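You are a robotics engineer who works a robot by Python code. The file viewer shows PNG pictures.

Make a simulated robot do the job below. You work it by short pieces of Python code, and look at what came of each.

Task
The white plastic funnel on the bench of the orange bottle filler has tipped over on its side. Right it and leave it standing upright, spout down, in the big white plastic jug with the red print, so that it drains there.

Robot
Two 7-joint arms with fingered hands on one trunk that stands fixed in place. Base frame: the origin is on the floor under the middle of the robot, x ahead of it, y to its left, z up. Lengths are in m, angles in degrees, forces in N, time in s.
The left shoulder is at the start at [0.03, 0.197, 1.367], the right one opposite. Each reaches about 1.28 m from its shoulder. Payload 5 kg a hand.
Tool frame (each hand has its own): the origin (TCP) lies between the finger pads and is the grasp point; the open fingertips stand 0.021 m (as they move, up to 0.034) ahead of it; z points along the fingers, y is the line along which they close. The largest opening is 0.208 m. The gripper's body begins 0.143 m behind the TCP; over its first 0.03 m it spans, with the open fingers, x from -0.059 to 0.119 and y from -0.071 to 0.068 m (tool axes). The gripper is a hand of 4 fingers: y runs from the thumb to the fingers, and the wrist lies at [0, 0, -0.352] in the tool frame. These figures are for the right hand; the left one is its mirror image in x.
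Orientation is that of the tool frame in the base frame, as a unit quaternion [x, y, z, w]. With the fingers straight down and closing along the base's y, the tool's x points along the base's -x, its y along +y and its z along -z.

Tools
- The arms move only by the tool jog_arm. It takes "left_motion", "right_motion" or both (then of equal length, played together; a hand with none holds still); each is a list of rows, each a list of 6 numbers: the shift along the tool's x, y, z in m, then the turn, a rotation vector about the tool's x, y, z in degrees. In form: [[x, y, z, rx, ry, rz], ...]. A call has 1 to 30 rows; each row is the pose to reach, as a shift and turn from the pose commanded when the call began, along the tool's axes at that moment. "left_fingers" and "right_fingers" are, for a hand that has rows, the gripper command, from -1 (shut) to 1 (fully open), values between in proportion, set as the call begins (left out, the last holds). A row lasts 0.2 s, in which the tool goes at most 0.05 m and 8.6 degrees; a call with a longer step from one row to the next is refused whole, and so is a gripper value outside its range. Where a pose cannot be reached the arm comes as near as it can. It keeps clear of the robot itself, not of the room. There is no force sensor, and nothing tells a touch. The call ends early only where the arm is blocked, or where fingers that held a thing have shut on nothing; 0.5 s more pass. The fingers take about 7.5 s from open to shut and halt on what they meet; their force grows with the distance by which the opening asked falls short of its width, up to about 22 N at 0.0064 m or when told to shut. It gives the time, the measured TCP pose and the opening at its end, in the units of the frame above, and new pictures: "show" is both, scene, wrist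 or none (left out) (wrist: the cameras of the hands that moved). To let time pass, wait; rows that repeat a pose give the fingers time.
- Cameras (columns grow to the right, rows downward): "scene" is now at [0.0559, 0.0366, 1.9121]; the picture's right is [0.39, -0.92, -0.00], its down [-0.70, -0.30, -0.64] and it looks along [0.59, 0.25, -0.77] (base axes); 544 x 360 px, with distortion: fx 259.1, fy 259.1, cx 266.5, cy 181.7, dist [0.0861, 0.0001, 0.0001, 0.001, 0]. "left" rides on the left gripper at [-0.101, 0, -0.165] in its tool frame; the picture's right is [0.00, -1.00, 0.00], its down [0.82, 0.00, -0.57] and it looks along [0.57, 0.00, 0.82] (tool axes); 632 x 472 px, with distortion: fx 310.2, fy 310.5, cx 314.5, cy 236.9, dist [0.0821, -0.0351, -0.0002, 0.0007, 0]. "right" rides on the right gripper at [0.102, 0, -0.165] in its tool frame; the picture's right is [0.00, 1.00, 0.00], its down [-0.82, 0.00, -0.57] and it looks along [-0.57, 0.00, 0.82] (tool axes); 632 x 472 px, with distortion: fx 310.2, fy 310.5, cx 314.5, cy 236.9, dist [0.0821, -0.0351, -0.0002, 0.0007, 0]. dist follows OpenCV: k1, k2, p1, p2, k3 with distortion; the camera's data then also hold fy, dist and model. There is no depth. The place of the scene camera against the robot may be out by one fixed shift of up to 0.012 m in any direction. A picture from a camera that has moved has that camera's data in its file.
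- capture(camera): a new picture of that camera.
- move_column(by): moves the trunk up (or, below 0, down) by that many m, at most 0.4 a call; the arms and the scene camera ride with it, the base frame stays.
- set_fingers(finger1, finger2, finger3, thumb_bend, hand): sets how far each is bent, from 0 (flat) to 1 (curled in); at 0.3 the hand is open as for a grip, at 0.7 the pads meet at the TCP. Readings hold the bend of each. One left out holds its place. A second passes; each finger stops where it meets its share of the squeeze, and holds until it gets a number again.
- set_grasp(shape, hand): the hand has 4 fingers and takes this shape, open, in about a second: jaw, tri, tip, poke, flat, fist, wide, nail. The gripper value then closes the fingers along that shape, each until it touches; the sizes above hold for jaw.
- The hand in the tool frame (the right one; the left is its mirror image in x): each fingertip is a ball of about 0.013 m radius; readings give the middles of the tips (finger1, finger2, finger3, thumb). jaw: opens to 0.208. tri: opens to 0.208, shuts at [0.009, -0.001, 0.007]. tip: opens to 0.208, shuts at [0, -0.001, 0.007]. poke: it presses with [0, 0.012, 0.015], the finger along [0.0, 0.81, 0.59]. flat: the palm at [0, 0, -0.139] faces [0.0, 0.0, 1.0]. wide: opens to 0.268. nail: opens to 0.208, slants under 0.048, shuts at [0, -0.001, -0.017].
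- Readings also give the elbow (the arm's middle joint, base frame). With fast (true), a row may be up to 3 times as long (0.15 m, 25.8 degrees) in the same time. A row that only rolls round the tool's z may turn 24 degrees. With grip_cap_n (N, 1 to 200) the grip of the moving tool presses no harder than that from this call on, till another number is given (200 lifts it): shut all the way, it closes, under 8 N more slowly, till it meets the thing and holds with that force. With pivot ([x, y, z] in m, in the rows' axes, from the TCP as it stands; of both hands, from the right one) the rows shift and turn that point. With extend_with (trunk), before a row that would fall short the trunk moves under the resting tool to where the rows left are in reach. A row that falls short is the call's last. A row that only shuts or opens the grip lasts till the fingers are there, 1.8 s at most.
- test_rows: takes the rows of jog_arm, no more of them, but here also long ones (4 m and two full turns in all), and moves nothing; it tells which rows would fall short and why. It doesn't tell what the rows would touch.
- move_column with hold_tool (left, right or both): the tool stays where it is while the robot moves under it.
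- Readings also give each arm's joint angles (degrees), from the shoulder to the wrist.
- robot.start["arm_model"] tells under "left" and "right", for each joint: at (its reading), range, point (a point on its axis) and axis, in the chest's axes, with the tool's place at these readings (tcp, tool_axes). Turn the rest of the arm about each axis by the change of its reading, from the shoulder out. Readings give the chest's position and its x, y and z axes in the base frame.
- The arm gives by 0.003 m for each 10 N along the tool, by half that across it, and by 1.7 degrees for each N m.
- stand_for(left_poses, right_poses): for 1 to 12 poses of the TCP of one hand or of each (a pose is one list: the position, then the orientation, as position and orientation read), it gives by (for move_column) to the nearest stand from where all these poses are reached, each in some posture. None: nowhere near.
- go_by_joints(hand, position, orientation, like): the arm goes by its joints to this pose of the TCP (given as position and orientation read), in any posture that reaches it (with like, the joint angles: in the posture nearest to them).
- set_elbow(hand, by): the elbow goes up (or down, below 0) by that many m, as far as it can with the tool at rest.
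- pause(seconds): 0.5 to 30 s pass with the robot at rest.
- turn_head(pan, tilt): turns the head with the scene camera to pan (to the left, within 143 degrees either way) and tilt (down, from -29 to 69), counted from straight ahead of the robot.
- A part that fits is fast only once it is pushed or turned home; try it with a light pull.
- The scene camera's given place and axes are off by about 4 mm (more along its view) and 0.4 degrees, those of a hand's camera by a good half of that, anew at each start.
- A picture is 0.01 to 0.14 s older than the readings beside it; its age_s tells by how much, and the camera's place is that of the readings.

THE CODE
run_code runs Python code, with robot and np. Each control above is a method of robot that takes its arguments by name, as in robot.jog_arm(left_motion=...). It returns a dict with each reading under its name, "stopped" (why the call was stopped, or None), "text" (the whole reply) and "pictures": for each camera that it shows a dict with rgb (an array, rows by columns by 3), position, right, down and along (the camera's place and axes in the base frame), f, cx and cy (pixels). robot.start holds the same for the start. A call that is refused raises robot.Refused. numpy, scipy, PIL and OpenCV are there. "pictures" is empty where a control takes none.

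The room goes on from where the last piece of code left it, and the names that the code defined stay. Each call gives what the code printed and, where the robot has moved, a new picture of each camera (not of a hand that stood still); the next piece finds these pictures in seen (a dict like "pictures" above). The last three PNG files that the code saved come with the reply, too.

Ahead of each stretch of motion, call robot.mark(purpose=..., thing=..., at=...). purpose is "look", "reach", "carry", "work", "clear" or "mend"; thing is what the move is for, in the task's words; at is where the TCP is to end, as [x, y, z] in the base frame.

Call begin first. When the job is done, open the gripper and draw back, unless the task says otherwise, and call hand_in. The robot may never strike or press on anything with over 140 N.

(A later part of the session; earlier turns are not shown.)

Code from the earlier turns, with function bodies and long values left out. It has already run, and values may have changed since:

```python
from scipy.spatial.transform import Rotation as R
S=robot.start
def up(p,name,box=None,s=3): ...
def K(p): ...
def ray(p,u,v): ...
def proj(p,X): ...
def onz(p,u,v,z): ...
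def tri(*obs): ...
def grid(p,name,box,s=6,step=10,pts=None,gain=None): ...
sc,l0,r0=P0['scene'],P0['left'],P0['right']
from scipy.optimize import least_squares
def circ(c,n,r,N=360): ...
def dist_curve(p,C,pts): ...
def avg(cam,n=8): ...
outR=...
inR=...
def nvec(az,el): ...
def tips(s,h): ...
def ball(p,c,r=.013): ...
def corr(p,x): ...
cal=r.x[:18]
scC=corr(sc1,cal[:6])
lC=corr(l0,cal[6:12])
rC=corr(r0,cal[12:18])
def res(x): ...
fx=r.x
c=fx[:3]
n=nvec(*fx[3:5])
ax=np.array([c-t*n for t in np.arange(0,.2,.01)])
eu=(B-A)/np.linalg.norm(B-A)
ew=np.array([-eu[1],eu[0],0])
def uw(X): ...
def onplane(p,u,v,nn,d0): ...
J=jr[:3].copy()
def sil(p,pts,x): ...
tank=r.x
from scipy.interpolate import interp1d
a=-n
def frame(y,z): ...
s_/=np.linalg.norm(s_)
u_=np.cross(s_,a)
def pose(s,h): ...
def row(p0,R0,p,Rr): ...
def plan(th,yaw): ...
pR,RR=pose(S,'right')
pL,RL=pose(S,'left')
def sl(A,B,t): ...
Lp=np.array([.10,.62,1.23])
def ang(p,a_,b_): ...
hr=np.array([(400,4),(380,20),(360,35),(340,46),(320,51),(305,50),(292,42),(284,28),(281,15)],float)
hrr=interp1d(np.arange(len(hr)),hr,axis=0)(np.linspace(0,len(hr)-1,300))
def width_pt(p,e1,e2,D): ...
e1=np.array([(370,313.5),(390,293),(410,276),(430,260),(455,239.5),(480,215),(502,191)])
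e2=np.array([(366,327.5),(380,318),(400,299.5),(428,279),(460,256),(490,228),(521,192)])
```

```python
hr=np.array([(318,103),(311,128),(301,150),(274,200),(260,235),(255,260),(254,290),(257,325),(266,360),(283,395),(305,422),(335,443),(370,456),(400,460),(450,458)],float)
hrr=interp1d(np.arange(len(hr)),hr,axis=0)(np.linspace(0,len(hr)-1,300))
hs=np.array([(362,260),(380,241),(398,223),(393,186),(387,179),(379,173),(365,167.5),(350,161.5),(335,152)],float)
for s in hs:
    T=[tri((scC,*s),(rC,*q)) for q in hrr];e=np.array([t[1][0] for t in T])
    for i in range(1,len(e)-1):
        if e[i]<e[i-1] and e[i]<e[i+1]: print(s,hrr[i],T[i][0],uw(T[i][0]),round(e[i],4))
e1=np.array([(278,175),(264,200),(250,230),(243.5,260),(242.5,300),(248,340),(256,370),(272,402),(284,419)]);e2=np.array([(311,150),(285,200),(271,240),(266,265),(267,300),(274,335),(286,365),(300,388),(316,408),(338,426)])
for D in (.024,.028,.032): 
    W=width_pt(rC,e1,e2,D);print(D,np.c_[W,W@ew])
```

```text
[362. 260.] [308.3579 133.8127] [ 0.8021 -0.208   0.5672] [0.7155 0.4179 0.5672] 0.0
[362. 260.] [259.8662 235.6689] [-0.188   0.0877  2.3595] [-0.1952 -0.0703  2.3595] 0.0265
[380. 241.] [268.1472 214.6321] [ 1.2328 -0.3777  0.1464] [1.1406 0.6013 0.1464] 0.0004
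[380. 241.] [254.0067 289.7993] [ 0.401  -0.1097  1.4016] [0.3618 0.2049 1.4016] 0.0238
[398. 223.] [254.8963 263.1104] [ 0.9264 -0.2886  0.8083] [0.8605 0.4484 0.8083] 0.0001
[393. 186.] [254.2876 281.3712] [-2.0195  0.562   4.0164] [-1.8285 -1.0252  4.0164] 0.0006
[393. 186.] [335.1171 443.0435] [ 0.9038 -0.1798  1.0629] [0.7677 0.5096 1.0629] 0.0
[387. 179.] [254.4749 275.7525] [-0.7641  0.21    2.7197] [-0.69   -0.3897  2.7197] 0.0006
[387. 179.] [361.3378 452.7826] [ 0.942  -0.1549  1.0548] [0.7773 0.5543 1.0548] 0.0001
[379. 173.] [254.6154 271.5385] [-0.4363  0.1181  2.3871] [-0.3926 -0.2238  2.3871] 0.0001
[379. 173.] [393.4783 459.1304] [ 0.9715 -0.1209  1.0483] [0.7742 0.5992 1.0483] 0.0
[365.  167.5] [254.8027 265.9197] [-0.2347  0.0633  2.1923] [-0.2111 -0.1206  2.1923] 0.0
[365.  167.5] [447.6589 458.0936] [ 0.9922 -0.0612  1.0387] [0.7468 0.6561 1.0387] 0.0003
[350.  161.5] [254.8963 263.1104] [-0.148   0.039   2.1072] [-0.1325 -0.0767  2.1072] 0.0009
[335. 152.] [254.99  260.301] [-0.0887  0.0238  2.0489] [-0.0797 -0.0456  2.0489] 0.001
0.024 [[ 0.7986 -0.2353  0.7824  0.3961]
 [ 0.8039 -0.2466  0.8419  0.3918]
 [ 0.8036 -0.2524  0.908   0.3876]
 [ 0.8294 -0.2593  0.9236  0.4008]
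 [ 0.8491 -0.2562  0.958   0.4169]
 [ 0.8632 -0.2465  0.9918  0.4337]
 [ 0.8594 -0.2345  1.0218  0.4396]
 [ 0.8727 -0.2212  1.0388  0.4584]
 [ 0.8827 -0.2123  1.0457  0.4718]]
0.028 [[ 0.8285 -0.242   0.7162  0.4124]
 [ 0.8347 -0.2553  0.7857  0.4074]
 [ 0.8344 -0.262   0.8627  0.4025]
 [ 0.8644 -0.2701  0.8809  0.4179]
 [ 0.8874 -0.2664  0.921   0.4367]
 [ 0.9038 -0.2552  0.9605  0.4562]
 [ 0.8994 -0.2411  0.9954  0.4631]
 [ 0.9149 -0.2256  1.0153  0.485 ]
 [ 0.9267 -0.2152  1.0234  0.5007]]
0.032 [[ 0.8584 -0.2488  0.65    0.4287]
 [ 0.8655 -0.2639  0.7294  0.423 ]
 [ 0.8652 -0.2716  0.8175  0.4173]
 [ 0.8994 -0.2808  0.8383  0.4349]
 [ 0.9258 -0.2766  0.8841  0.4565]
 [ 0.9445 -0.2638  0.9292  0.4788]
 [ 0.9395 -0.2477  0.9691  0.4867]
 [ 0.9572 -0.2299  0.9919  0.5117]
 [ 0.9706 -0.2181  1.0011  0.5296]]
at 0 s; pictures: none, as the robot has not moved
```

```python
def dens(P,n=80):
    P=np.array(P,float);return interp1d(np.arange(len(P)),P,axis=0)(np.linspace(0,len(P)-1,n))
hoseB=dens([(.80,-.208,.57),(.81,-.25,.85),(.85,-.256,.958),(.865,-.24,1.01),(.883,-.212,1.046),(.904,-.18,1.063),(.942,-.155,1.055),(.97,-.12,1.05),(.99,-.06,1.04),(1.08,.06,1.0)])
e1=np.array([(370,313.5),(390,293),(410,276),(430,260),(455,239.5),(480,215),(502,191)]);e2=np.array([(366,327.5),(380,318),(400,299.5),(428,279),(460,256),(490,228),(521,192)])
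hoseH=np.concatenate([dens(width_pt(scC,e1,e2,D)) for D in (.026,.03,.034)])
def W3(u,w,z): return u*eu+w*ew+np.array([0,0,z])
handle=dens([W3(.2,.87,1.56),W3(.2,.66,1.355),W3(.86,.66,1.355),W3(.86,.87,1.56)],120)
def funnel_pts(c,a):
    prof=[(0,.0726),(0,.067),(.012,.067),(.023,.0665),(.035,.056),(.05,.044),(.07,.027),(.088,.012),(.11,.01),(.135,.008)]
    return np.concatenate([circ(c+t*a,a,r,48) for t,r in prof])
FP=np.r_[funnel_pts(c,a),[c-s_*k+u_*j for k in (.08,.097) for j in (-.012,0,.012)]]
def hand_pts(T,F,gap,shape,elbow=None):
    L=[];
    for z in np.linspace(-.37,-.23,6):L.append((0,0,z,.055))
    for x in(-.028,.028):
        for y in(-.036,.036):L.append((x,y,-.18,.042))
    L.append((.102,0,-.165,.025))
    yt=gap/2+.013;zt=.008+.013*(1-((yt-.065)/.052)**2)
    for i,x in enumerate((.037,0,-.037)):
        idle=shape=='tip' and i!=1
        tp=np.array([x,.164,-.03]) if idle else np.array([x,yt,zt])
        mid=np.array([x,.125,-.08]) if idle else np.array([x,.055+.5*yt,-.045])
        for q in dens([(x,.055,-.15),mid,tp],9):L.append((*q,.016))
        L[-1]=(*tp,.013)
    for q in dens([(0,-.055,-.15),(0,-.05-.5*yt,-.045),(0,-yt-.002,zt-.002)],9):L.append((*q,.018))
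    L[-1]=(*L[-1][:3],.014)
    L=np.array(L);X=T+F.apply(L[:,:3]);r=L[:,3]
    return X,r
from scipy.spatial.distance import cdist
def clear(T,F,gap,shape):
    X,r=hand_pts(T,F,gap,shape)
    f=lambda P,rr:(cdist(X,P).min(1)-r).min()-rr
    return np.array([f(FP,0),f(hoseB,.014),f(hoseH,.016),f(handle,.02),(np.linalg.norm(X[:,:2]-tank[:2],axis=1)-tank[2]-r).min(),(X[:,2]-r).min()-.9])
def grasp(ph,th,d=.015):
    ph,th=np.radians([ph,th]);rho=u_*np.cos(ph)+s_*np.sin(ph);tau=s_*np.cos(ph)-u_*np.sin(ph)
    F=frame(rho,a*np.cos(th)+tau*np.sin(th));P=c+.067*rho+d*a
    return P-F.apply([0,-.001,.007]),F,rho
print('funnel hoseB hoseH handle tank bench');print('start',clear(pR,RR,.208,'jaw'))
for ph in (25,35,45,55):
  for th in (30,35,40,45):
    T,F,rho=grasp(ph,th);z=F.apply([0,0,1])
    print(ph,th,T-.352*z,clear(T,F,.05,'tip'),clear(T-.05*z,F,.05,'tip'))
```

```text
funnel hoseB hoseH handle tank bench
start [0.0102 0.1239 0.0713 0.2161 0.0149 0.0935]
25 30 [ 0.6275 -0.2419  1.229 ] [0.0165 0.0926 0.02   0.1569 0.06   0.0608] [ 0.0245  0.101  -0.0289  0.1394  0.0464  0.091 ]
25 35 [ 0.6095 -0.2163  1.2306] [0.0166 0.0919 0.0181 0.1582 0.0915 0.0609] [ 0.0217  0.1058 -0.0243  0.1395  0.0828  0.0913]
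25 40 [ 0.5933 -0.1895  1.2306] [0.0166 0.0912 0.0269 0.1595 0.1237 0.0609] [ 0.0191  0.1106 -0.0033  0.1395  0.1198  0.0913]
25 45 [ 0.5791 -0.1617  1.2289] [0.0167 0.0906 0.0435 0.16   0.1563 0.0608] [0.0153 0.1146 0.0242 0.1401 0.1481 0.091 ]
35 30 [ 0.6552 -0.2386  1.2475] [0.0164 0.0733 0.0299 0.1636 0.0555 0.0588] [ 0.0244  0.0841 -0.0176  0.1405  0.0398  0.0922]
35 35 [ 0.6399 -0.2118  1.2527] [0.0165 0.0749 0.0377 0.1645 0.0869 0.0586] [ 0.0218  0.0889 -0.0017  0.14    0.0759  0.0928]
35 40 [ 0.6263 -0.1838  1.2559] [0.0166 0.0752 0.051  0.1658 0.1191 0.0586] [0.0189 0.0937 0.0219 0.1399 0.1128 0.0932]
35 45 [ 0.6144 -0.1548  1.2573] [0.0168 0.0755 0.0695 0.1675 0.1518 0.0585] [0.0153 0.0985 0.05   0.14   0.1495 0.0934]
45 30 [ 0.6854 -0.2385  1.2618] [0.0164 0.0435 0.0422 0.1762 0.0492 0.0555] [ 0.0244  0.0653 -0.0021  0.1484  0.0312  0.0919]
45 35 [ 0.6734 -0.2107  1.2701] [0.0166 0.0475 0.0534 0.176  0.0802 0.0553] [0.0218 0.0714 0.0184 0.1469 0.0667 0.0929]
45 40 [ 0.6629 -0.1819  1.2762] [0.0167 0.0515 0.0711 0.1759 0.1121 0.0552] [0.019  0.0761 0.0451 0.1463 0.1031 0.0936]
45 45 [ 0.6539 -0.1522  1.2803] [0.0168 0.0547 0.0931 0.176  0.1446 0.0551] [0.0154 0.0808 0.0745 0.1461 0.14   0.0941]
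55 30 [ 0.7173 -0.2414  1.2715] [0.0165 0.0193 0.049  0.1896 0.0418 0.0518] [0.0245 0.0449 0.0106 0.1623 0.0214 0.0907]
55 35 [ 0.7091 -0.2132  1.2823] [0.0166 0.022  0.0672 0.1882 0.0722 0.0516] [0.0217 0.0514 0.0361 0.1591 0.0561 0.0919]
55 40 [ 0.7021 -0.1839  1.2909] [0.0166 0.025  0.0888 0.183  0.1036 0.0514] [0.0191 0.0573 0.0646 0.1558 0.0918 0.0929]
55 45 [ 0.6964 -0.1538  1.2973] [0.0167 0.028  0.1126 0.1752 0.1358 0.0512] [0.0153 0.062  0.091  0.153  0.1283 0.0937]
at 0 s; pictures: none, as the robot has not moved
```

```python
PH,TH=42,42
Tg,Fg,rho=grasp(PH,TH)
Tpre=Tg+np.array([-.055,-.02,.115])
def ease(t): return t*t*(3-2*t)
def bez(P,t):
    P=[np.array(p,float) for p in P]
    while len(P)>1: P=[(1-t)*P[i]+t*P[i+1] for i in range(len(P)-1)]
    return P[0]
N=16
path1=[(bez([pR,pR+[0,.005,.085],Tpre+[-.04,-.04,0],Tpre],ease(t)*.5+t*.5),sl(RR,Fg,ease(t))) for t in np.arange(1,N+1)/N]
print(np.degrees((RR.inv()*Fg).magnitude()),Tg,Tpre)
for T,F in path1: print(T,clear(T,F,.208,'jaw'))
print('shape',clear(Tpre,Fg,.208,'tip'))
zg=Fg.apply([0,0,1])
for t in np.linspace(0,1,9):
    T=bez([Tpre,Tg-.07*zg,Tg-.04*zg],t);print(T,clear(T,Fg,.208-.15*t,'tip'))
# crate at left
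for q,z in [((225,300),.95),((285,335),.95),((205,403),1.1),((205,403),1.2),((183,418),1.2),((215,440),1.2)]: print(q,onz(lC,*q,z))
Lp=np.array([.08,.60,1.25])
pathL=[(bez([pL,pL+[-.05,-.02,.05],Lp],ease(t)),RL) for t in np.arange(1,N+1)/N]
rowsR=[row(pR,RR,*w) for w in path1];rowsL=[row(pL,RL,*w) for w in pathL]
print(robot.test_rows(right_motion=rowsR,left_motion=rowsL)['text'])
tau=np.cross(a,rho);print(tau, s_*np.cos(np.radians(PH))-u_*np.sin(np.radians(PH)))
```

```text
83.05824647011863 [ 0.8558 -0.0675  1.0079] [ 0.8008 -0.0875  1.1229]
[ 0.7194 -0.1959  1.024 ] [0.0139 0.1279 0.0696 0.2184 0.0158 0.1034]
[ 0.7201 -0.1942  1.035 ] [0.0189 0.1336 0.0668 0.2237 0.0179 0.1117]
[ 0.7215 -0.1914  1.047 ] [0.0261 0.1361 0.0643 0.2206 0.0219 0.1196]
[ 0.724  -0.187   1.0593] [0.0361 0.1284 0.0532 0.2187 0.0286 0.1263]
[ 0.7276 -0.1811  1.0713] [0.0496 0.1214 0.0415 0.2181 0.0383 0.1317]
[ 0.7323 -0.1737  1.0824] [0.0656 0.116  0.0305 0.2183 0.0514 0.1353]
[ 0.7382 -0.165   1.0923] [0.0794 0.1118 0.0205 0.2053 0.049  0.1373]
[ 0.745  -0.1552  1.1008] [0.0942 0.1103 0.0119 0.1911 0.0496 0.1379]
[ 0.7525 -0.1448  1.1077] [0.1087 0.1108 0.0048 0.1794 0.0545 0.1372]
[ 0.7605 -0.1342  1.113 ] [ 0.1217  0.1125 -0.0003  0.1672  0.0631  0.1357]
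[ 0.7686 -0.1238  1.117 ] [ 0.1274  0.1146 -0.0025  0.1536  0.0745  0.1338]
[ 0.7766 -0.1141  1.1197] [ 0.1081  0.1164 -0.0011  0.1425  0.0874  0.1318]
[ 0.784  -0.1054  1.1214] [0.0915 0.1179 0.0032 0.1337 0.1001 0.1299]
[ 0.7907 -0.098   1.1224] [0.0774 0.1189 0.0094 0.1271 0.1112 0.1284]
[ 0.7964 -0.092   1.1228] [0.0667 0.1198 0.0158 0.122  0.1195 0.1273]
[ 0.8008 -0.0875  1.1229] [0.0601 0.1209 0.0214 0.1181 0.1239 0.1269]
shape [0.0601 0.1437 0.0214 0.0796 0.1239 0.1269]
[ 0.8008 -0.0875  1.1229] [0.0601 0.1437 0.0214 0.0796 0.1239 0.1269]
[ 0.8042 -0.0874  1.1079] [0.046  0.1246 0.0246 0.092  0.1228 0.1149]
[ 0.8078 -0.0871  1.0942] [0.0351 0.1086 0.0298 0.1035 0.1219 0.1047]
[ 0.8116 -0.0865  1.0817] [0.0272 0.096  0.0363 0.1135 0.1212 0.0963]
[ 0.8154 -0.0856  1.0704] [0.0238 0.087  0.0436 0.1226 0.1209 0.0899]
[ 0.8194 -0.0844  1.0604] [0.0226 0.0813 0.0495 0.1309 0.1208 0.0853]
[ 0.8235 -0.083   1.0517] [0.0212 0.0787 0.0495 0.1381 0.1209 0.0826]
[ 0.8277 -0.0812  1.0442] [0.0208 0.0788 0.0509 0.1442 0.1214 0.0818]
[ 0.8321 -0.0791  1.0379] [0.0192 0.0801 0.0533 0.1492 0.1221 0.0829]
(225, 300) [0.1357 0.823  0.95  ]
(285, 335) [0.0375 0.7196 0.95  ]
(205, 403) [0.0769 0.8251 1.1   ]
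(205, 403) [0.2685 0.7606 1.2   ]
(183, 418) [0.2431 0.7855 1.2   ]
(215, 440) [0.1986 0.7632 1.2   ]
every row is in reach
left fingertips at the last pose, as now bent (base frame): [[0.115, 0.716, 1.243], [0.078, 0.716, 1.243], [0.041, 0.716, 1.243], [0.078, 0.479, 1.245]]
right fingertips at the last pose, as now bent (base frame): [[0.879, -0.03, 1.199], [0.891, -0.065, 1.195], [0.903, -0.1, 1.19], [0.716, -0.107, 1.043]]
[ 0.6354 -0.5031 -0.5858] [ 0.6354 -0.5031 -0.5858]
at 0 s; pictures: scene
```

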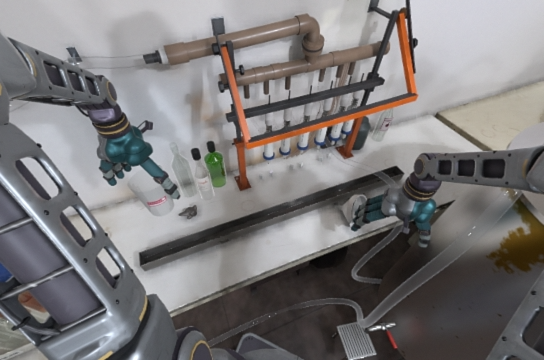

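```python
SH=np.array([.029,-.1956,1.3665])
def elbow_for(Wr,sw=20):
    d=Wr-SH;L=np.linalg.norm(d);e=d/L;l1,l2=.48,.444
    x=(l1*l1-l2*l2+L*L)/(2*L);h=np.sqrt(max(l1*l1-x*x,0))
    up_=np.array([0,0,1.])-e*e[2];up_/=np.linalg.norm(up_);out=np.cross(e,up_)
    return SH+x*e+h*(np.cos(np.radians(sw))*up_+np.sin(np.radians(sw))*out)
def fore(T,F,E=None,sw=20):
    Wr=T+F.apply([0,0,-.352]);E=elbow_for(Wr,sw) if E is None else E
    return round(cdist(dens([Wr,E],20),hoseH).min()-.045-.014,3)
print(elbow_for(pR+RR.apply([0,0,-.352])),fore(pR,RR))
for ph,th in [(42,42),(48,45),(50,48)]:
    T,F,_=grasp(ph,th);print(ph,th,clear(T,F,.05,'tip'),[fore(T,F,sw=s) for s in (0,20,35)],[fore(T-.04*F.apply([0,0,1]),F,sw=s) for s in (0,20,35)])
PH,TH=48,45
Tg,Fg,rho=grasp(PH,TH);zg=Fg.apply([0,0,1])
Tpre=Tg+np.array([-.045,.005,.115])
path1=[(bez([pR,pR+[0,.02,.10],Tpre+[-.05,-.02,0],Tpre],ease(t)*.5+t*.5),sl(RR,Fg,ease(t**1.25))) for t in np.arange(1,N+1)/N]
print(np.degrees((RR.inv()*Fg).magnitude()),Tg,Tpre)
for T,F in path1: print(T,clear(T,F,.208,'jaw'),fore(T,F))
for t in np.linspace(0,1,9):
    T=bez([Tpre,Tg-.07*zg,Tg-.04*zg],t);print(T,clear(T,Fg,.208-.15*t,'tip'),fore(T,Fg))
rowsR=[row(pR,RR,*w) for w in path1]
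print(max(np.degrees((path1[i][1].inv()*path1[i+1][1]).magnitude()) for i in range(N-1)))
up(l0,'a.png',(120,270,360,472),4)
```

```text
[ 0.3986 -0.3005  1.6542] 0.035
42 42 [0.0167 0.0613 0.0737 0.1733 0.1274 0.0562] [np.float64(0.045), np.float64(-0.0), np.float64(-0.037)] [np.float64(0.035), np.float64(-0.002), np.float64(-0.035)]
48 45 [0.0167 0.0465 0.0993 0.1787 0.1421 0.054 ] [np.float64(0.065), np.float64(0.02), np.float64(-0.02)] [np.float64(0.058), np.float64(0.021), np.float64(-0.011)]
50 48 [0.0167 0.0431 0.1183 0.1773 0.1599 0.0531] [np.float64(0.081), np.float64(0.035), np.float64(-0.005)] [np.float64(0.076), np.float64(0.039), np.float64(0.005)]
85.68177439391654 [ 0.8603 -0.0707  1.0038] [ 0.8153 -0.0657  1.1188]
[ 0.7194 -0.1942  1.0256] [0.0128 0.127  0.0721 0.2151 0.0174 0.1044] 0.042
[ 0.7202 -0.1902  1.0381] [0.016  0.1308 0.0741 0.2143 0.0214 0.1172] 0.048
[ 0.7218 -0.1845  1.0515] [0.0216 0.135  0.0778 0.2082 0.0274 0.1286] 0.055
[ 0.7246 -0.1769  1.0647] [0.0303 0.1391 0.0831 0.1998 0.0358 0.1388] 0.061
[ 0.7286 -0.1674  1.0771] [0.0418 0.1411 0.0829 0.1922 0.047  0.1469] 0.066
[ 0.734  -0.1564  1.088 ] [0.0558 0.1387 0.0803 0.1859 0.0613 0.1523] 0.069
[ 0.7407 -0.1441  1.0971] [0.0713 0.1367 0.0771 0.181  0.0787 0.1549] 0.069
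[ 0.7485 -0.1312  1.1044] [0.0871 0.1347 0.0736 0.1739 0.0927 0.1549] 0.068
[ 0.7573 -0.1183  1.1098] [0.1011 0.1324 0.0699 0.1619 0.0959 0.1526] 0.065
[ 0.7666 -0.106   1.1136] [0.1149 0.1292 0.065  0.1527 0.1021 0.1488] 0.061
[ 0.7762 -0.0949  1.1161] [0.116  0.1247 0.0615 0.1399 0.1113 0.1443] 0.058
[ 0.7857 -0.0855  1.1176] [0.0948 0.1208 0.0604 0.1284 0.1227 0.1397] 0.055
[ 0.7947 -0.0779  1.1183] [0.0756 0.1175 0.062  0.1202 0.1348 0.1358] 0.055
[ 0.8028 -0.0721  1.1187] [0.0601 0.1149 0.0658 0.1145 0.1458 0.1328] 0.057
[ 0.8098 -0.0682  1.1188] [0.0493 0.1129 0.0704 0.1106 0.1538 0.1309] 0.06
[ 0.8153 -0.0657  1.1188] [0.0431 0.1117 0.0746 0.108  0.1571 0.1303] 0.062
[ 0.8153 -0.0657  1.1188] [0.0431 0.1296 0.0746 0.0772 0.1571 0.1303] 0.062
[ 0.8171 -0.0705  1.1046] [0.0302 0.1103 0.071  0.0915 0.1519 0.1182] 0.053
[ 0.8192 -0.0745  1.0916] [0.0212 0.0942 0.0695 0.1043 0.1475 0.1079] 0.044
[ 0.8216 -0.0776  1.0796] [0.0162 0.0817 0.07   0.1159 0.1439 0.0993] 0.037
[ 0.8243 -0.0798  1.0686] [0.016  0.0729 0.0721 0.1261 0.1411 0.0925] 0.032
[ 0.8273 -0.0812  1.0588] [0.0164 0.0681 0.0753 0.135  0.139  0.0874] 0.027
[ 0.8306 -0.0817  1.0501] [0.017  0.0668 0.0797 0.1427 0.1377 0.0842] 0.024
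[ 0.8343 -0.0812  1.0424] [0.0178 0.0684 0.0826 0.1491 0.1373 0.0827] 0.023
[ 0.8383 -0.0799  1.0359] [0.0169 0.07   0.0839 0.1541 0.1376 0.0829] 0.021
8.78319054449132
at 0 s; pictures: a.png
```

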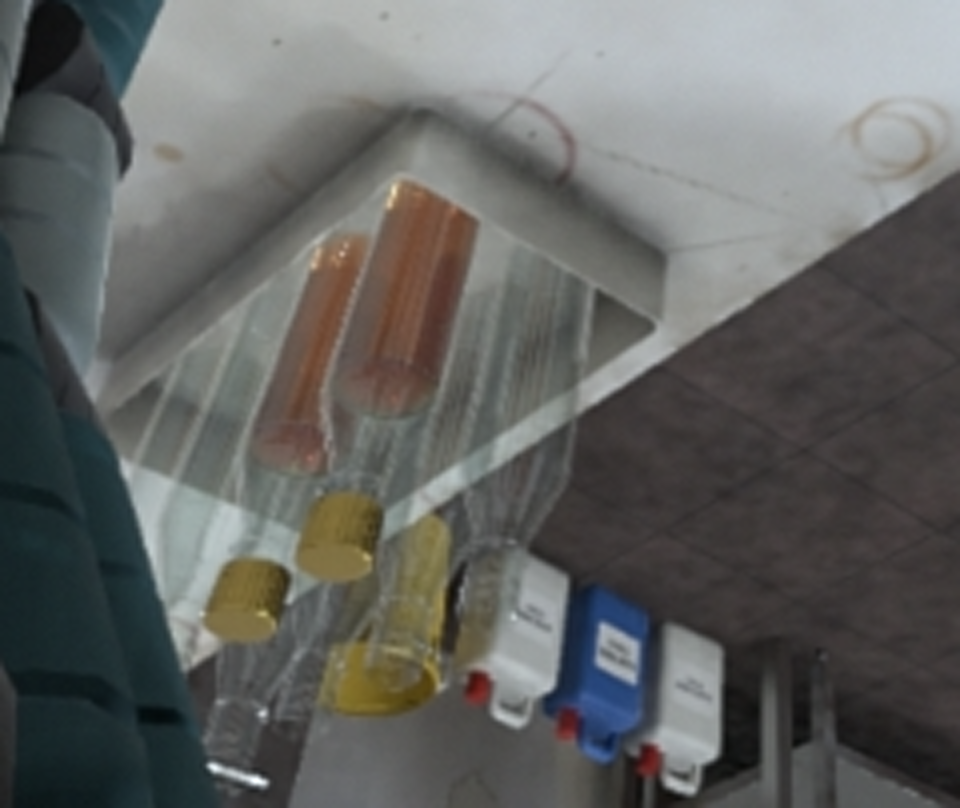

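```python
PH,TH=50,47
Tg,Fg,rho=grasp(PH,TH);zg=Fg.apply([0,0,1])
Tpre=Tg+np.array([-.05,-.003,.115]);N=18
path1=[(bez([pR,pR+[0,.015,.10],Tpre+[-.05,-.02,0],Tpre],ease(t)*.5+t*.5),sl(RR,Fg,ease(t**1.25))) for t in np.arange(1,N+1)/N]
print(np.min([clear(T,F,.208,'jaw') for T,F in path1],0))
Lp=np.array([.02,.67,1.25])
pathL=[(bez([pL,pL+[-.15,0,.05],Lp],ease(t)),RL) for t in np.arange(1,N+1)/N]
rowsR=[row(pR,RR,*w) for w in path1];rowsL=[row(pL,RL,*w) for w in pathL]
t=robot.test_rows(right_motion=rowsR,left_motion=rowsL)['text'];print(t)
if 'every row is in reach' in t:
    robot.mark(purpose='reach',thing='white plastic funnel',at=[float(v) for v in Tg])
    s=robot.jog_arm(right_motion=rowsR,left_motion=rowsL);print(s['text'])
    if not s['stopped']:
        s=robot.set_grasp(shape='tip',hand='right');print(s['text'])
```

```text
[0.0127 0.1051 0.0629 0.1142 0.0166 0.1031]
every row is in reach
left fingertips at the last pose, as now bent (base frame): [[0.055, 0.786, 1.243], [0.018, 0.786, 1.243], [-0.019, 0.786, 1.243], [0.018, 0.549, 1.245]]
right fingertips at the last pose, as now bent (base frame): [[0.904, -0.026, 1.182], [0.911, -0.062, 1.178], [0.918, -0.098, 1.174], [0.717, -0.086, 1.048]]
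t: 4.8
left_position: [0.0172, 0.6679, 1.2518]
left_orientation: [0.0, 1.0, 0.0, -0.001]
left_finger_gap: 0.2078
left_shape: jaw
left_bend: [0.3, 0.3, 0.3, 0.3]
left_fingertips: [[-0.0366, 0.1171, 0.0081], [-0.0004, 0.1166, 0.0077], [0.0366, 0.1166, 0.0078], [0.0003, -0.1194, 0.0059]]
left_joint angles: [44.6, -19.0, -36.9, 121.3, -17.2, 55.0, 15.5]
left_elbow: [-0.0754, 0.291, 1.8279]
right_position: [0.811, -0.0761, 1.1191]
right_orientation: [0.617, 0.728, 0.26, 0.15]
right_finger_gap: 0.2075
right_shape: jaw
right_bend: [0.3, 0.3, 0.3, 0.3]
right_fingertips: [[0.0368, 0.1163, 0.0092], [0.0002, 0.1164, 0.0094], [-0.0368, 0.1156, 0.009], [0.0005, -0.1194, 0.0055]]
right_joint angles: [-19.7, 36.3, -17.3, 111.1, -0.8, 1.8, -6.0]
right_elbow: [0.3336, -0.2294, 1.7383]
left joints allow a turn about the tool's z of: [240.0, -170.0]
right joints allow a turn about the tool's z of: [250.0, -240.0]
trunk travel left (down, up): [-0.219, 0.271]
chest position: [0.0034, 0.0012, 1.3643]
chest axes: [[1.0, 0.0, -0.0019], [0.0, 1.0, -0.0013], [0.0019, 0.0013, 1.0]]
head pan, tilt: [23.2, 49.8]
t: 5.7
left_position: [0.0188, 0.668, 1.2516]
left_orientation: [0.0, 1.0, 0.0, -0.001]
left_finger_gap: 0.2078
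left_shape: jaw
left_bend: [0.3, 0.3, 0.3, 0.3]
left_fingertips: [[-0.0366, 0.1171, 0.0081], [-0.0004, 0.1166, 0.0077], [0.0366, 0.1166, 0.0078], [0.0003, -0.1194, 0.0059]]
left_joint angles: [44.6, -19.0, -36.9, 121.3, -17.2, 55.0, 15.6]
left_elbow: [-0.0754, 0.291, 1.8279]
right_position: [0.8115, -0.0757, 1.119]
right_orientation: [0.616, 0.728, 0.262, 0.151]
right_finger_gap: 0.2075
right_shape: tip
right_bend: [0.01, 0.3, 0.01, 0.24]
right_fingertips: [[0.0369, 0.1625, -0.0176], [0.0002, 0.1164, 0.0094], [-0.0366, 0.1613, -0.0168], [-0.0002, -0.1194, 0.0062]]
right_joint angles: [-19.7, 36.3, -17.3, 111.1, -0.8, 1.7, -6.0]
right_elbow: [0.3336, -0.2294, 1.7383]
trunk travel left (down, up): [-0.219, 0.271]
chest position: [0.0037, 0.0013, 1.3643]
chest axes: [[1.0, 0.0, -0.0021], [0.0, 1.0, -0.0014], [0.0021, 0.0014, 1.0]]
head pan, tilt: [23.2, 49.8]
at 6 s; pictures: scene, right, left
```

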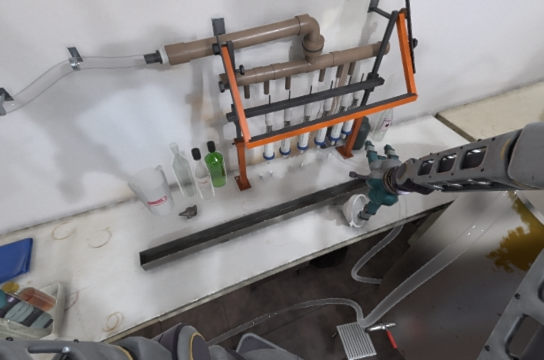

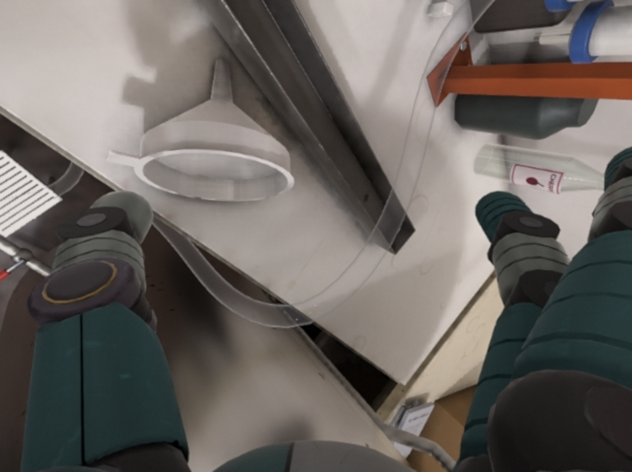

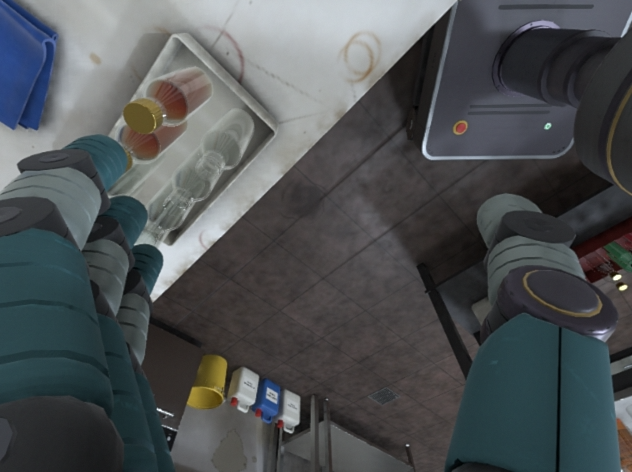

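```python
r1=seen['right'];sc2=corr(avg('scene',4),cal[:6]);s1=s
grid(r1,'a.png',(95,45,305,215),6,10,gain=(60,230),pts=[(proj(r1,circ(c,n,fx[5],120)),(255,0,0)),(proj(r1,circ(c,n,fx[6],120)),(255,0,255)),(proj(r1,circ(c-fx[7]*n,n,fx[8]+.002,120)),(0,255,0)),(proj(r1,ax),(0,255,255))])
grid(r1,'b.png',(95,45,305,215),6,10,gain=(60,230))
grid(sc2,'c.png',(115,155,185,225),14,5,gain=(120,220),pts=[(proj(sc2,circ(J,[0,0,1],.0655,60)),(255,0,0))])
```

```text
at 6 s; pictures: a.png, b.png, c.png
```

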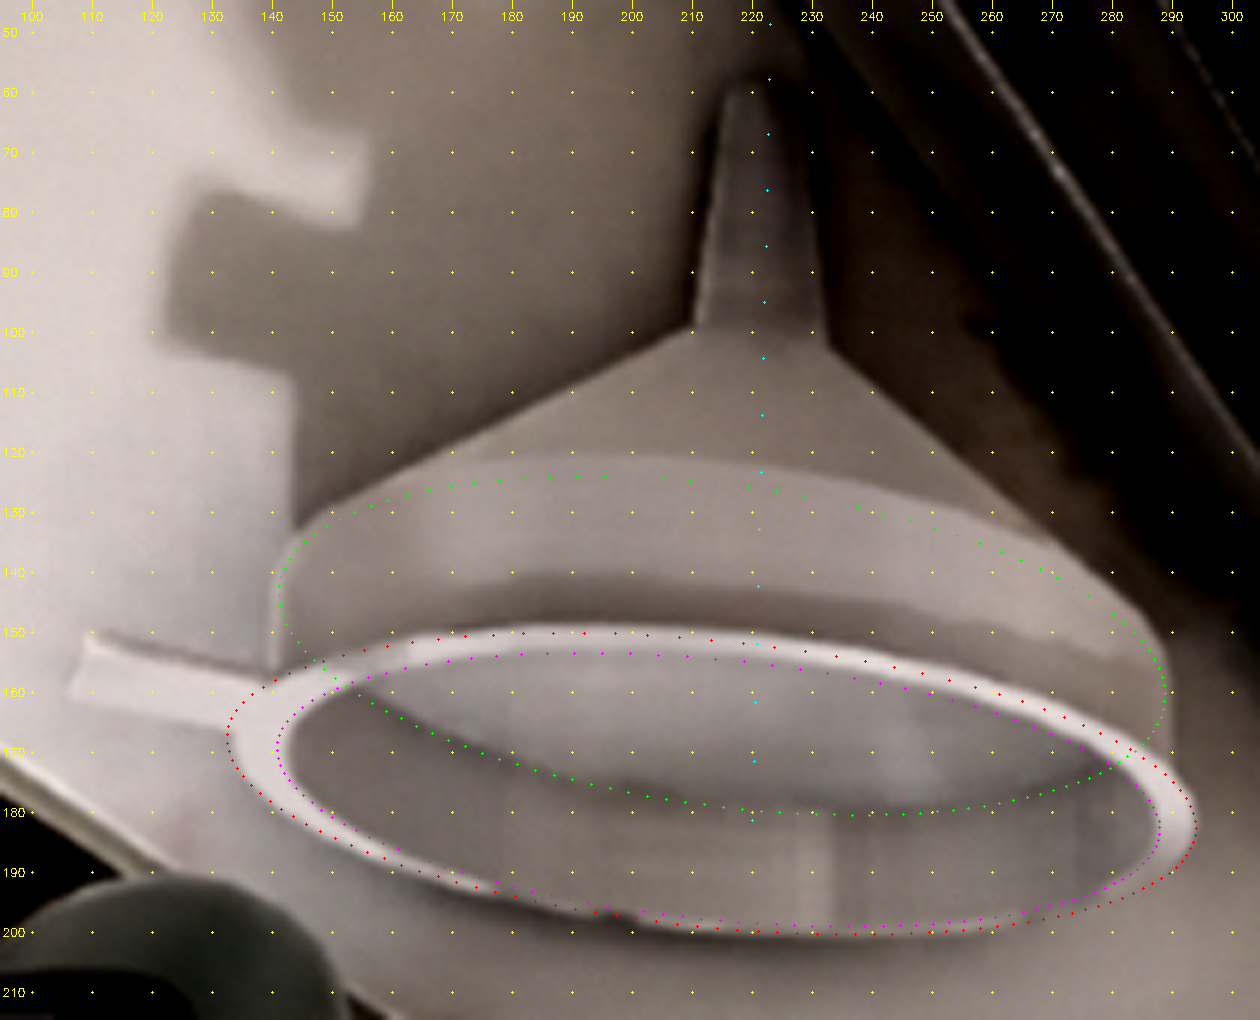

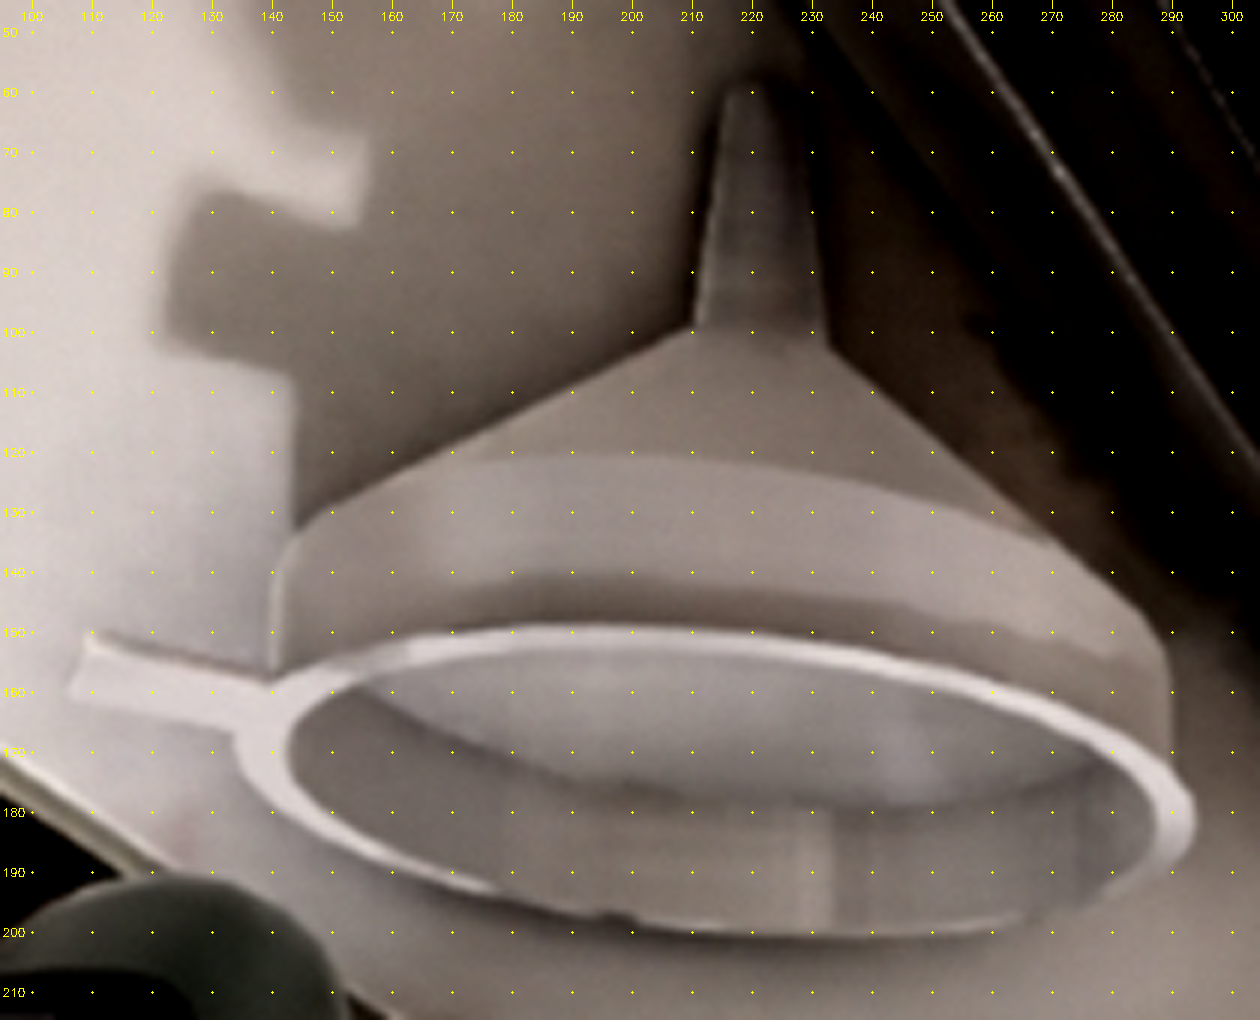

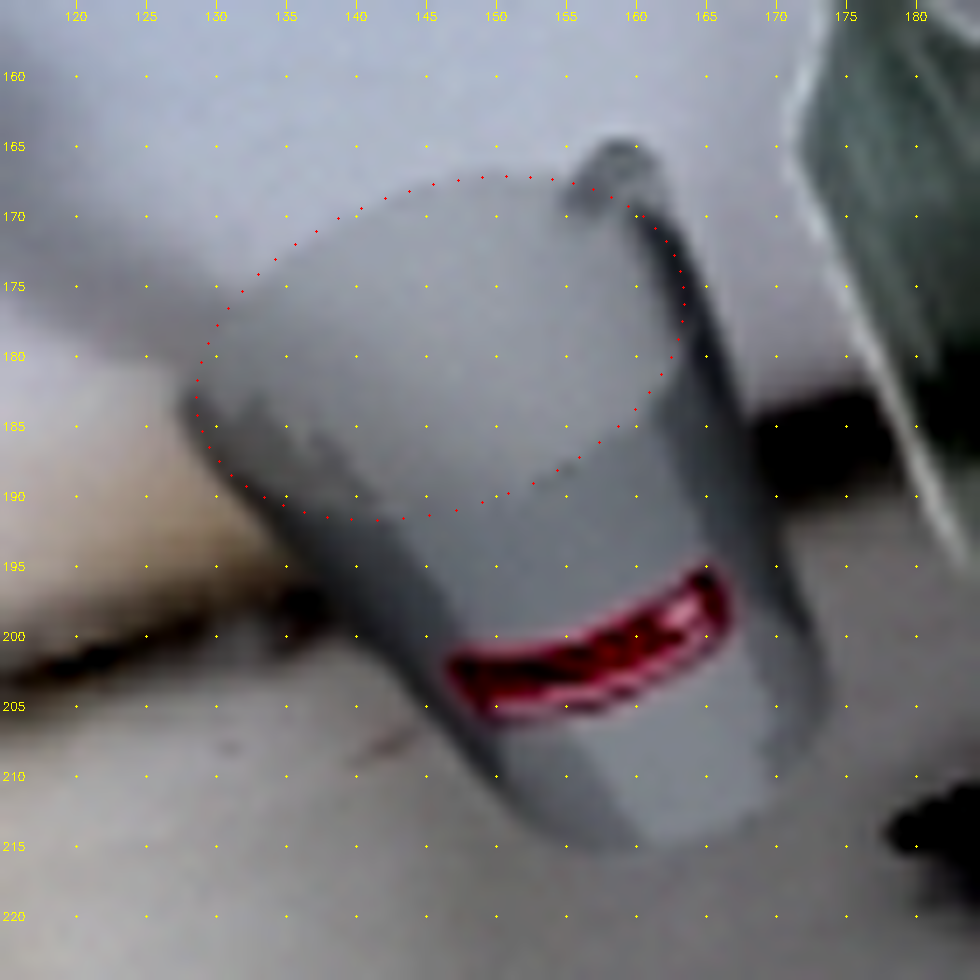

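```python
out1=np.array([(150,154.5),(170,150),(195,148.3),(220,149.7),(245,153.7),(270,161.7),(285,169.7),(292,176),(293.8,182),(290,188.5),(255,200),(230,200.8),(210,199.3),(175,193.7),(155,186.3),(140,177),(134,168.5)])
in1=np.array([(142.5,169),(146,163),(157,157.3),(175,153.7),(195,152.5),(220,154),(245,158.3),(270,167),(283,175),(287.2,182),(170,190.3),(155,183.3),(145,175)])
sh1=np.array([(180,120.7),(200,120.3),(220,121.7),(240,125),(260,131),(280,142.5),(287,150),(150,129),(142,136)])
def res(x):
    c=x[:3];n=nvec(x[3],x[4]);R0,R1,h,R2,hn,L=x[5:11]
    return np.r_[dist_curve(r0,circ(c,n,R0),outR),dist_curve(r0,circ(c,n,R1),inR),dist_curve(r1,circ(c,n,R0),out1),dist_curve(r1,circ(c,n,R1),in1),dist_curve(r1,circ(c-h*n,n,R2),sh1),(R2-R1-.002)*300,proj(r1,c-hn*n)[0]-(221.5,101.5),proj(r1,c-L*n)[0]-(221.7,60)]
r=least_squares(res,np.r_[fx,.075,.12]);print(r.x,np.degrees(r.x[3:5]),np.abs(r.fun).max(),r.fun.std())
fy=r.x;c=fy[:3];n=nvec(*fy[3:5]);a=-n
s_=np.cross(a,[0,0,1.]);s_/=np.linalg.norm(s_);u_=np.cross(s_,a)
print(circ(c,n,fy[5])[:,2].min(),c+fy[10]*a)
def funnel_pts(c,a):
    prof=[(0,.0725),(0,.067),(.012,.067),(.025,.067),(.035,.056),(.05,.039),(.062,.025),(.074,.011),(.1,.008),(.12,.0065)]
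    return np.concatenate([circ(c+t*a,a,r,48) for t,r in prof])
FP=np.r_[funnel_pts(c,a),[c-s_*k+u_*j for k in (.08,.097) for j in (-.012,0,.012)]]
Fcmd=Fg;Tcmd=Tpre
Tg,Fg,rho=grasp(PH,TH,.0155);zg=Fg.apply([0,0,1]);print(Tg)
N=28
Tn=Tg-.03*zg
path2=[(bez([Tpre,Tg-.075*zg+.01*rho,Tn],t),sl(Fcmd,Fg,t)) for t in np.arange(1,N+1)/N]
cl=np.array([clear(T,F,max(.05,.208-.0277*.2*(i+1)),'tip') for i,(T,F) in enumerate(path2)]);print(cl[:,0],cl.min(0))
```

```text
[ 0.8068 -0.0899  0.9651 -1.8291  0.5156  0.0726  0.0663  0.0258  0.0678
  0.0832  0.1282] [-104.8002   29.5434] 2.084888198701517 0.6727586350515681
0.9019503645201377 [0.8353 0.018  0.9019]
[ 0.8624 -0.0706  1.0013]
[0.0473 0.0431 0.0391 0.0354 0.032  0.0289 0.0262 0.024  0.0219 0.0199
 0.0182 0.017  0.0164 0.0164 0.0165 0.0161 0.0152 0.0147 0.0147 0.0147
 0.0148 0.0153 0.0156 0.0159 0.0156 0.0156 0.0156 0.0156] [0.0147 0.0597 0.0795 0.0868 0.1529 0.0757]
at 6 s; pictures: none, as the robot has not moved
```

```python
N=30
path2=[(bez([Tpre,Tg-.075*zg+.01*rho,Tg-.04*zg,Tg],t),sl(Fcmd,Fg,t)) for t in np.arange(1,N+1)/N]
cl=np.array([clear(T,F,max(.05,.208-.0277*.2*(i+1)),'tip') for i,(T,F) in enumerate(path2)]);print(cl[:,0],cl.min(0))
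def go(path,**kw):
    global Tcmd,Fcmd,s
    s=robot.jog_arm(right_motion=[row(Tcmd,Fcmd,*w) for w in path],**kw)
    Tcmd,Fcmd=np.array(path[-1][0]),path[-1][1]
    p,Q=pose(s,'right')
    print('stopped',s['stopped'],'err',p-Tcmd,np.degrees((Fcmd.inv()*Q).as_rotvec()))
    print('\n'.join(l for l in s['text'].split('\n') if not l.startswith('left')))
    return s
if cl.min()>.01:
    robot.mark(purpose='reach',thing='white plastic funnel',at=[float(v) for v in Tg])
    go(path2,right_fingers=-.55)
```

```text
[0.0463 0.0412 0.0365 0.0321 0.0283 0.0249 0.0221 0.0194 0.0173 0.016
 0.0155 0.0159 0.0151 0.0143 0.014  0.0143 0.0152 0.0158 0.0156 0.0158
 0.0161 0.0168 0.0164 0.0163 0.0164 0.017  0.0166 0.0164 0.0167 0.0165] [0.014  0.0418 0.0794 0.088  0.1528 0.0521]
stopped None err [0.     0.0011 0.003 ] [-0.1266  0.118   0.092 ]
t: 12.2
right_position: [0.8624, -0.0695, 1.0043]
right_orientation: [0.616, 0.729, 0.257, 0.151]
right_finger_gap: 0.0488
right_shape: tip
right_bend: [0.0, 0.61, 0.0, 0.6]
right_fingertips: [[0.0369, 0.1634, -0.0208], [0.0002, 0.0362, 0.0078], [-0.0376, 0.1637, -0.0198], [0.0003, -0.0386, 0.0048]]
right_joint angles: [-12.2, 50.0, -12.6, 102.1, -1.8, -3.5, -6.8]
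right_elbow: [0.4179, -0.2217, 1.65]
right joints allow a turn about the tool's z of: [320.0, -290.0]
trunk travel left (down, up): [-0.219, 0.271]
chest position: [0.0035, 0.0026, 1.3651]
chest axes: [[1.0, 0.0, -0.0024], [0.0, 1.0, -0.0014], [0.0024, 0.0014, 1.0]]
head pan, tilt: [23.2, 49.8]
at 12 s; pictures: scene, right
```

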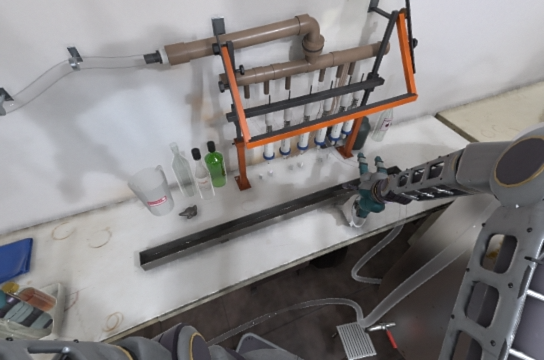

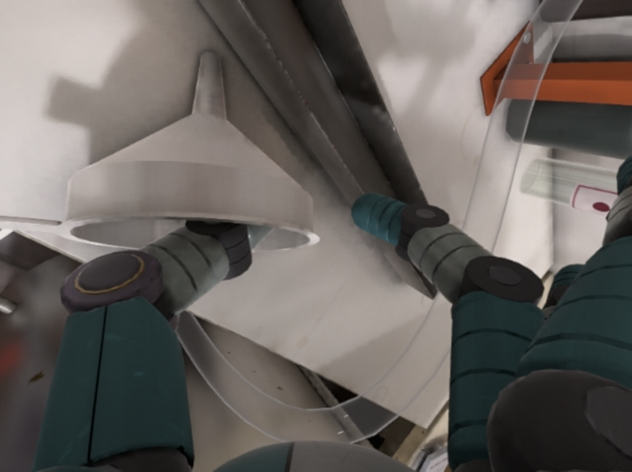

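```python
r2=seen['right'];s2=robot.capture(camera='right');print(s2['text'][:600])
def overlay(p,c,n,extra=[]):
    return [(proj(p,circ(c,n,fy[5],120)),(255,0,0)),(proj(p,circ(c,n,fy[6],120)),(255,0,255)),(proj(p,circ(c-fy[7]*n,n,fy[8],120)),(0,255,0)),(proj(p,circ(c-fy[9]*n,n,.011,20)),(0,255,255)),(proj(p,circ(c-fy[10]*n,n,.007,20)),(0,255,255))]+extra
p,Q=pose(s,'right')
shut=p+Q.apply([[0,.013,.008],[0,-.015,.006]])
def fco(X): 
    X=np.atleast_2d(X)-c;d=X@a;return np.c_[d,np.linalg.norm(X-np.outer(d,a),axis=1)]
print(fco(tips(s,'right')),fco(shut))
grid(r2,'a.png',(40,30,480,330),3,20,pts=overlay(r2,c,n,[(ball(r2,t),(255,128,0)) for t in tips(s,'right')]+[(ball(r2,t),(0,0,255)) for t in shut]))
```

```text
taken
[[ 0.0225  0.2382]
 [ 0.0156  0.1061]
 [-0.0312  0.2335]
 [ 0.0138  0.0316]] [[0.0156 0.0829]
 [0.0143 0.055 ]]
at 12 s; pictures: a.png
```

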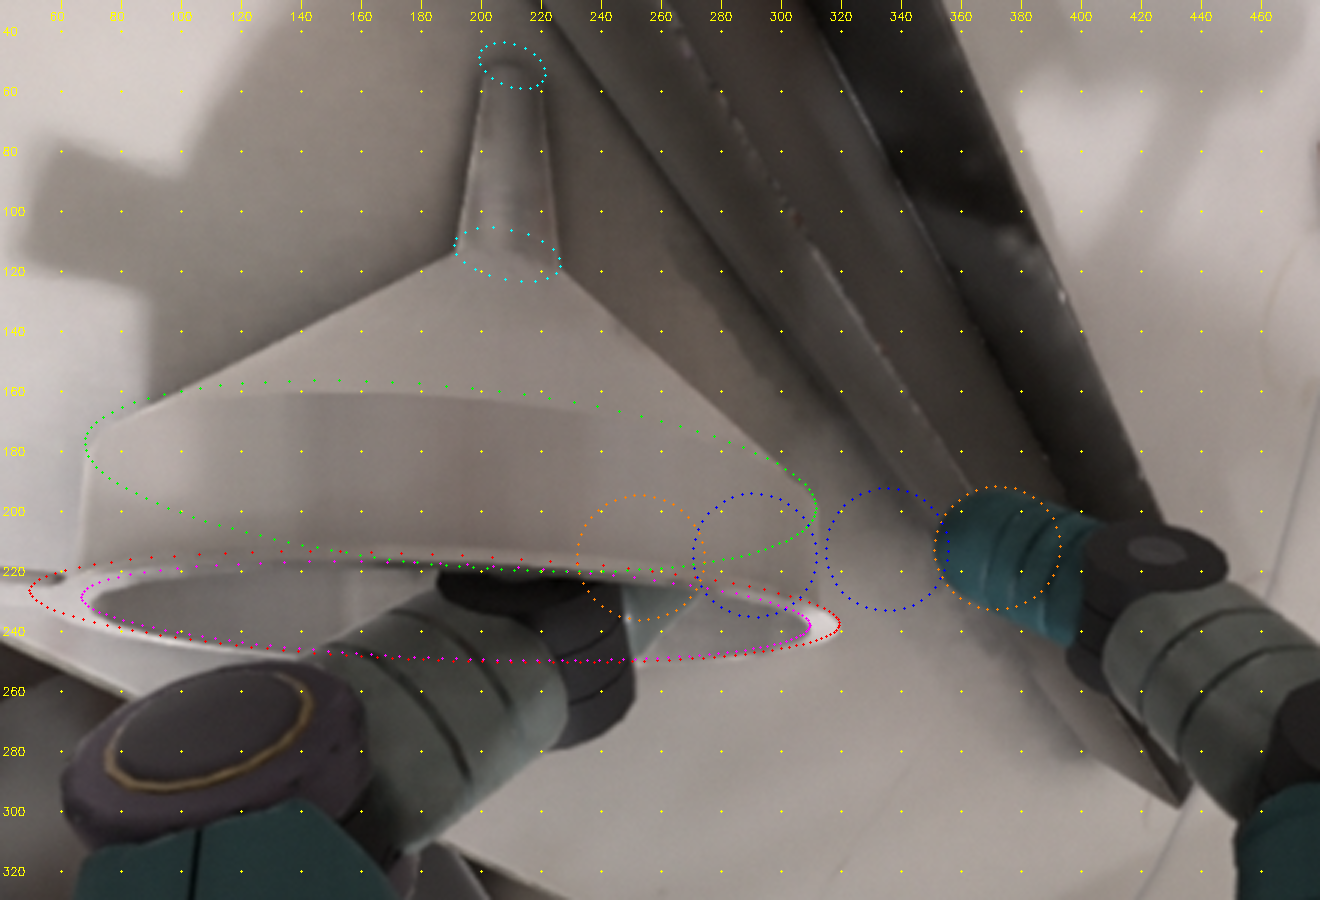

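```python
go([(Tcmd,Fcmd)],right_fingers=-1)
print(fco(tips(s,'right')))
r3=robot.capture(camera='right')['pictures']['right']
grid(r3,'a.png',(40,30,480,330),3,20,pts=overlay(r3,c,n,[(ball(r3,t),(255,128,0)) for t in tips(s,'right')]))
```

```text
stopped None err [0.     0.0011 0.0031] [-0.1266  0.118   0.092 ]
t: 15.1
right_position: [0.8624, -0.0695, 1.0044]
right_orientation: [0.616, 0.729, 0.257, 0.151]
right_finger_gap: 0.0005
right_shape: tip
right_bend: [0.13, 0.71, 0.13, 0.69]
right_fingertips: [[0.0373, 0.1446, -0.0048], [-0.0004, 0.009, 0.0081], [-0.0377, 0.1425, -0.0045], [-0.0002, -0.0152, 0.0047]]
right_joint angles: [-12.3, 50.0, -12.6, 102.1, -1.8, -3.6, -6.8]
right_elbow: [0.4179, -0.2217, 1.65]
right joints allow a turn about the tool's z of: [320.0, -290.0]
trunk travel left (down, up): [-0.219, 0.271]
chest position: [0.0035, 0.0027, 1.3651]
chest axes: [[1.0, 0.0, -0.0024], [0.0, 1.0, -0.0015], [0.0024, 0.0015, 1.0]]
head pan, tilt: [23.2, 49.8]
[[ 0.0337  0.2177]
 [ 0.0154  0.0789]
 [-0.0208  0.2128]
 [ 0.0132  0.0549]]
at 15 s; pictures: scene, right, a.png
```

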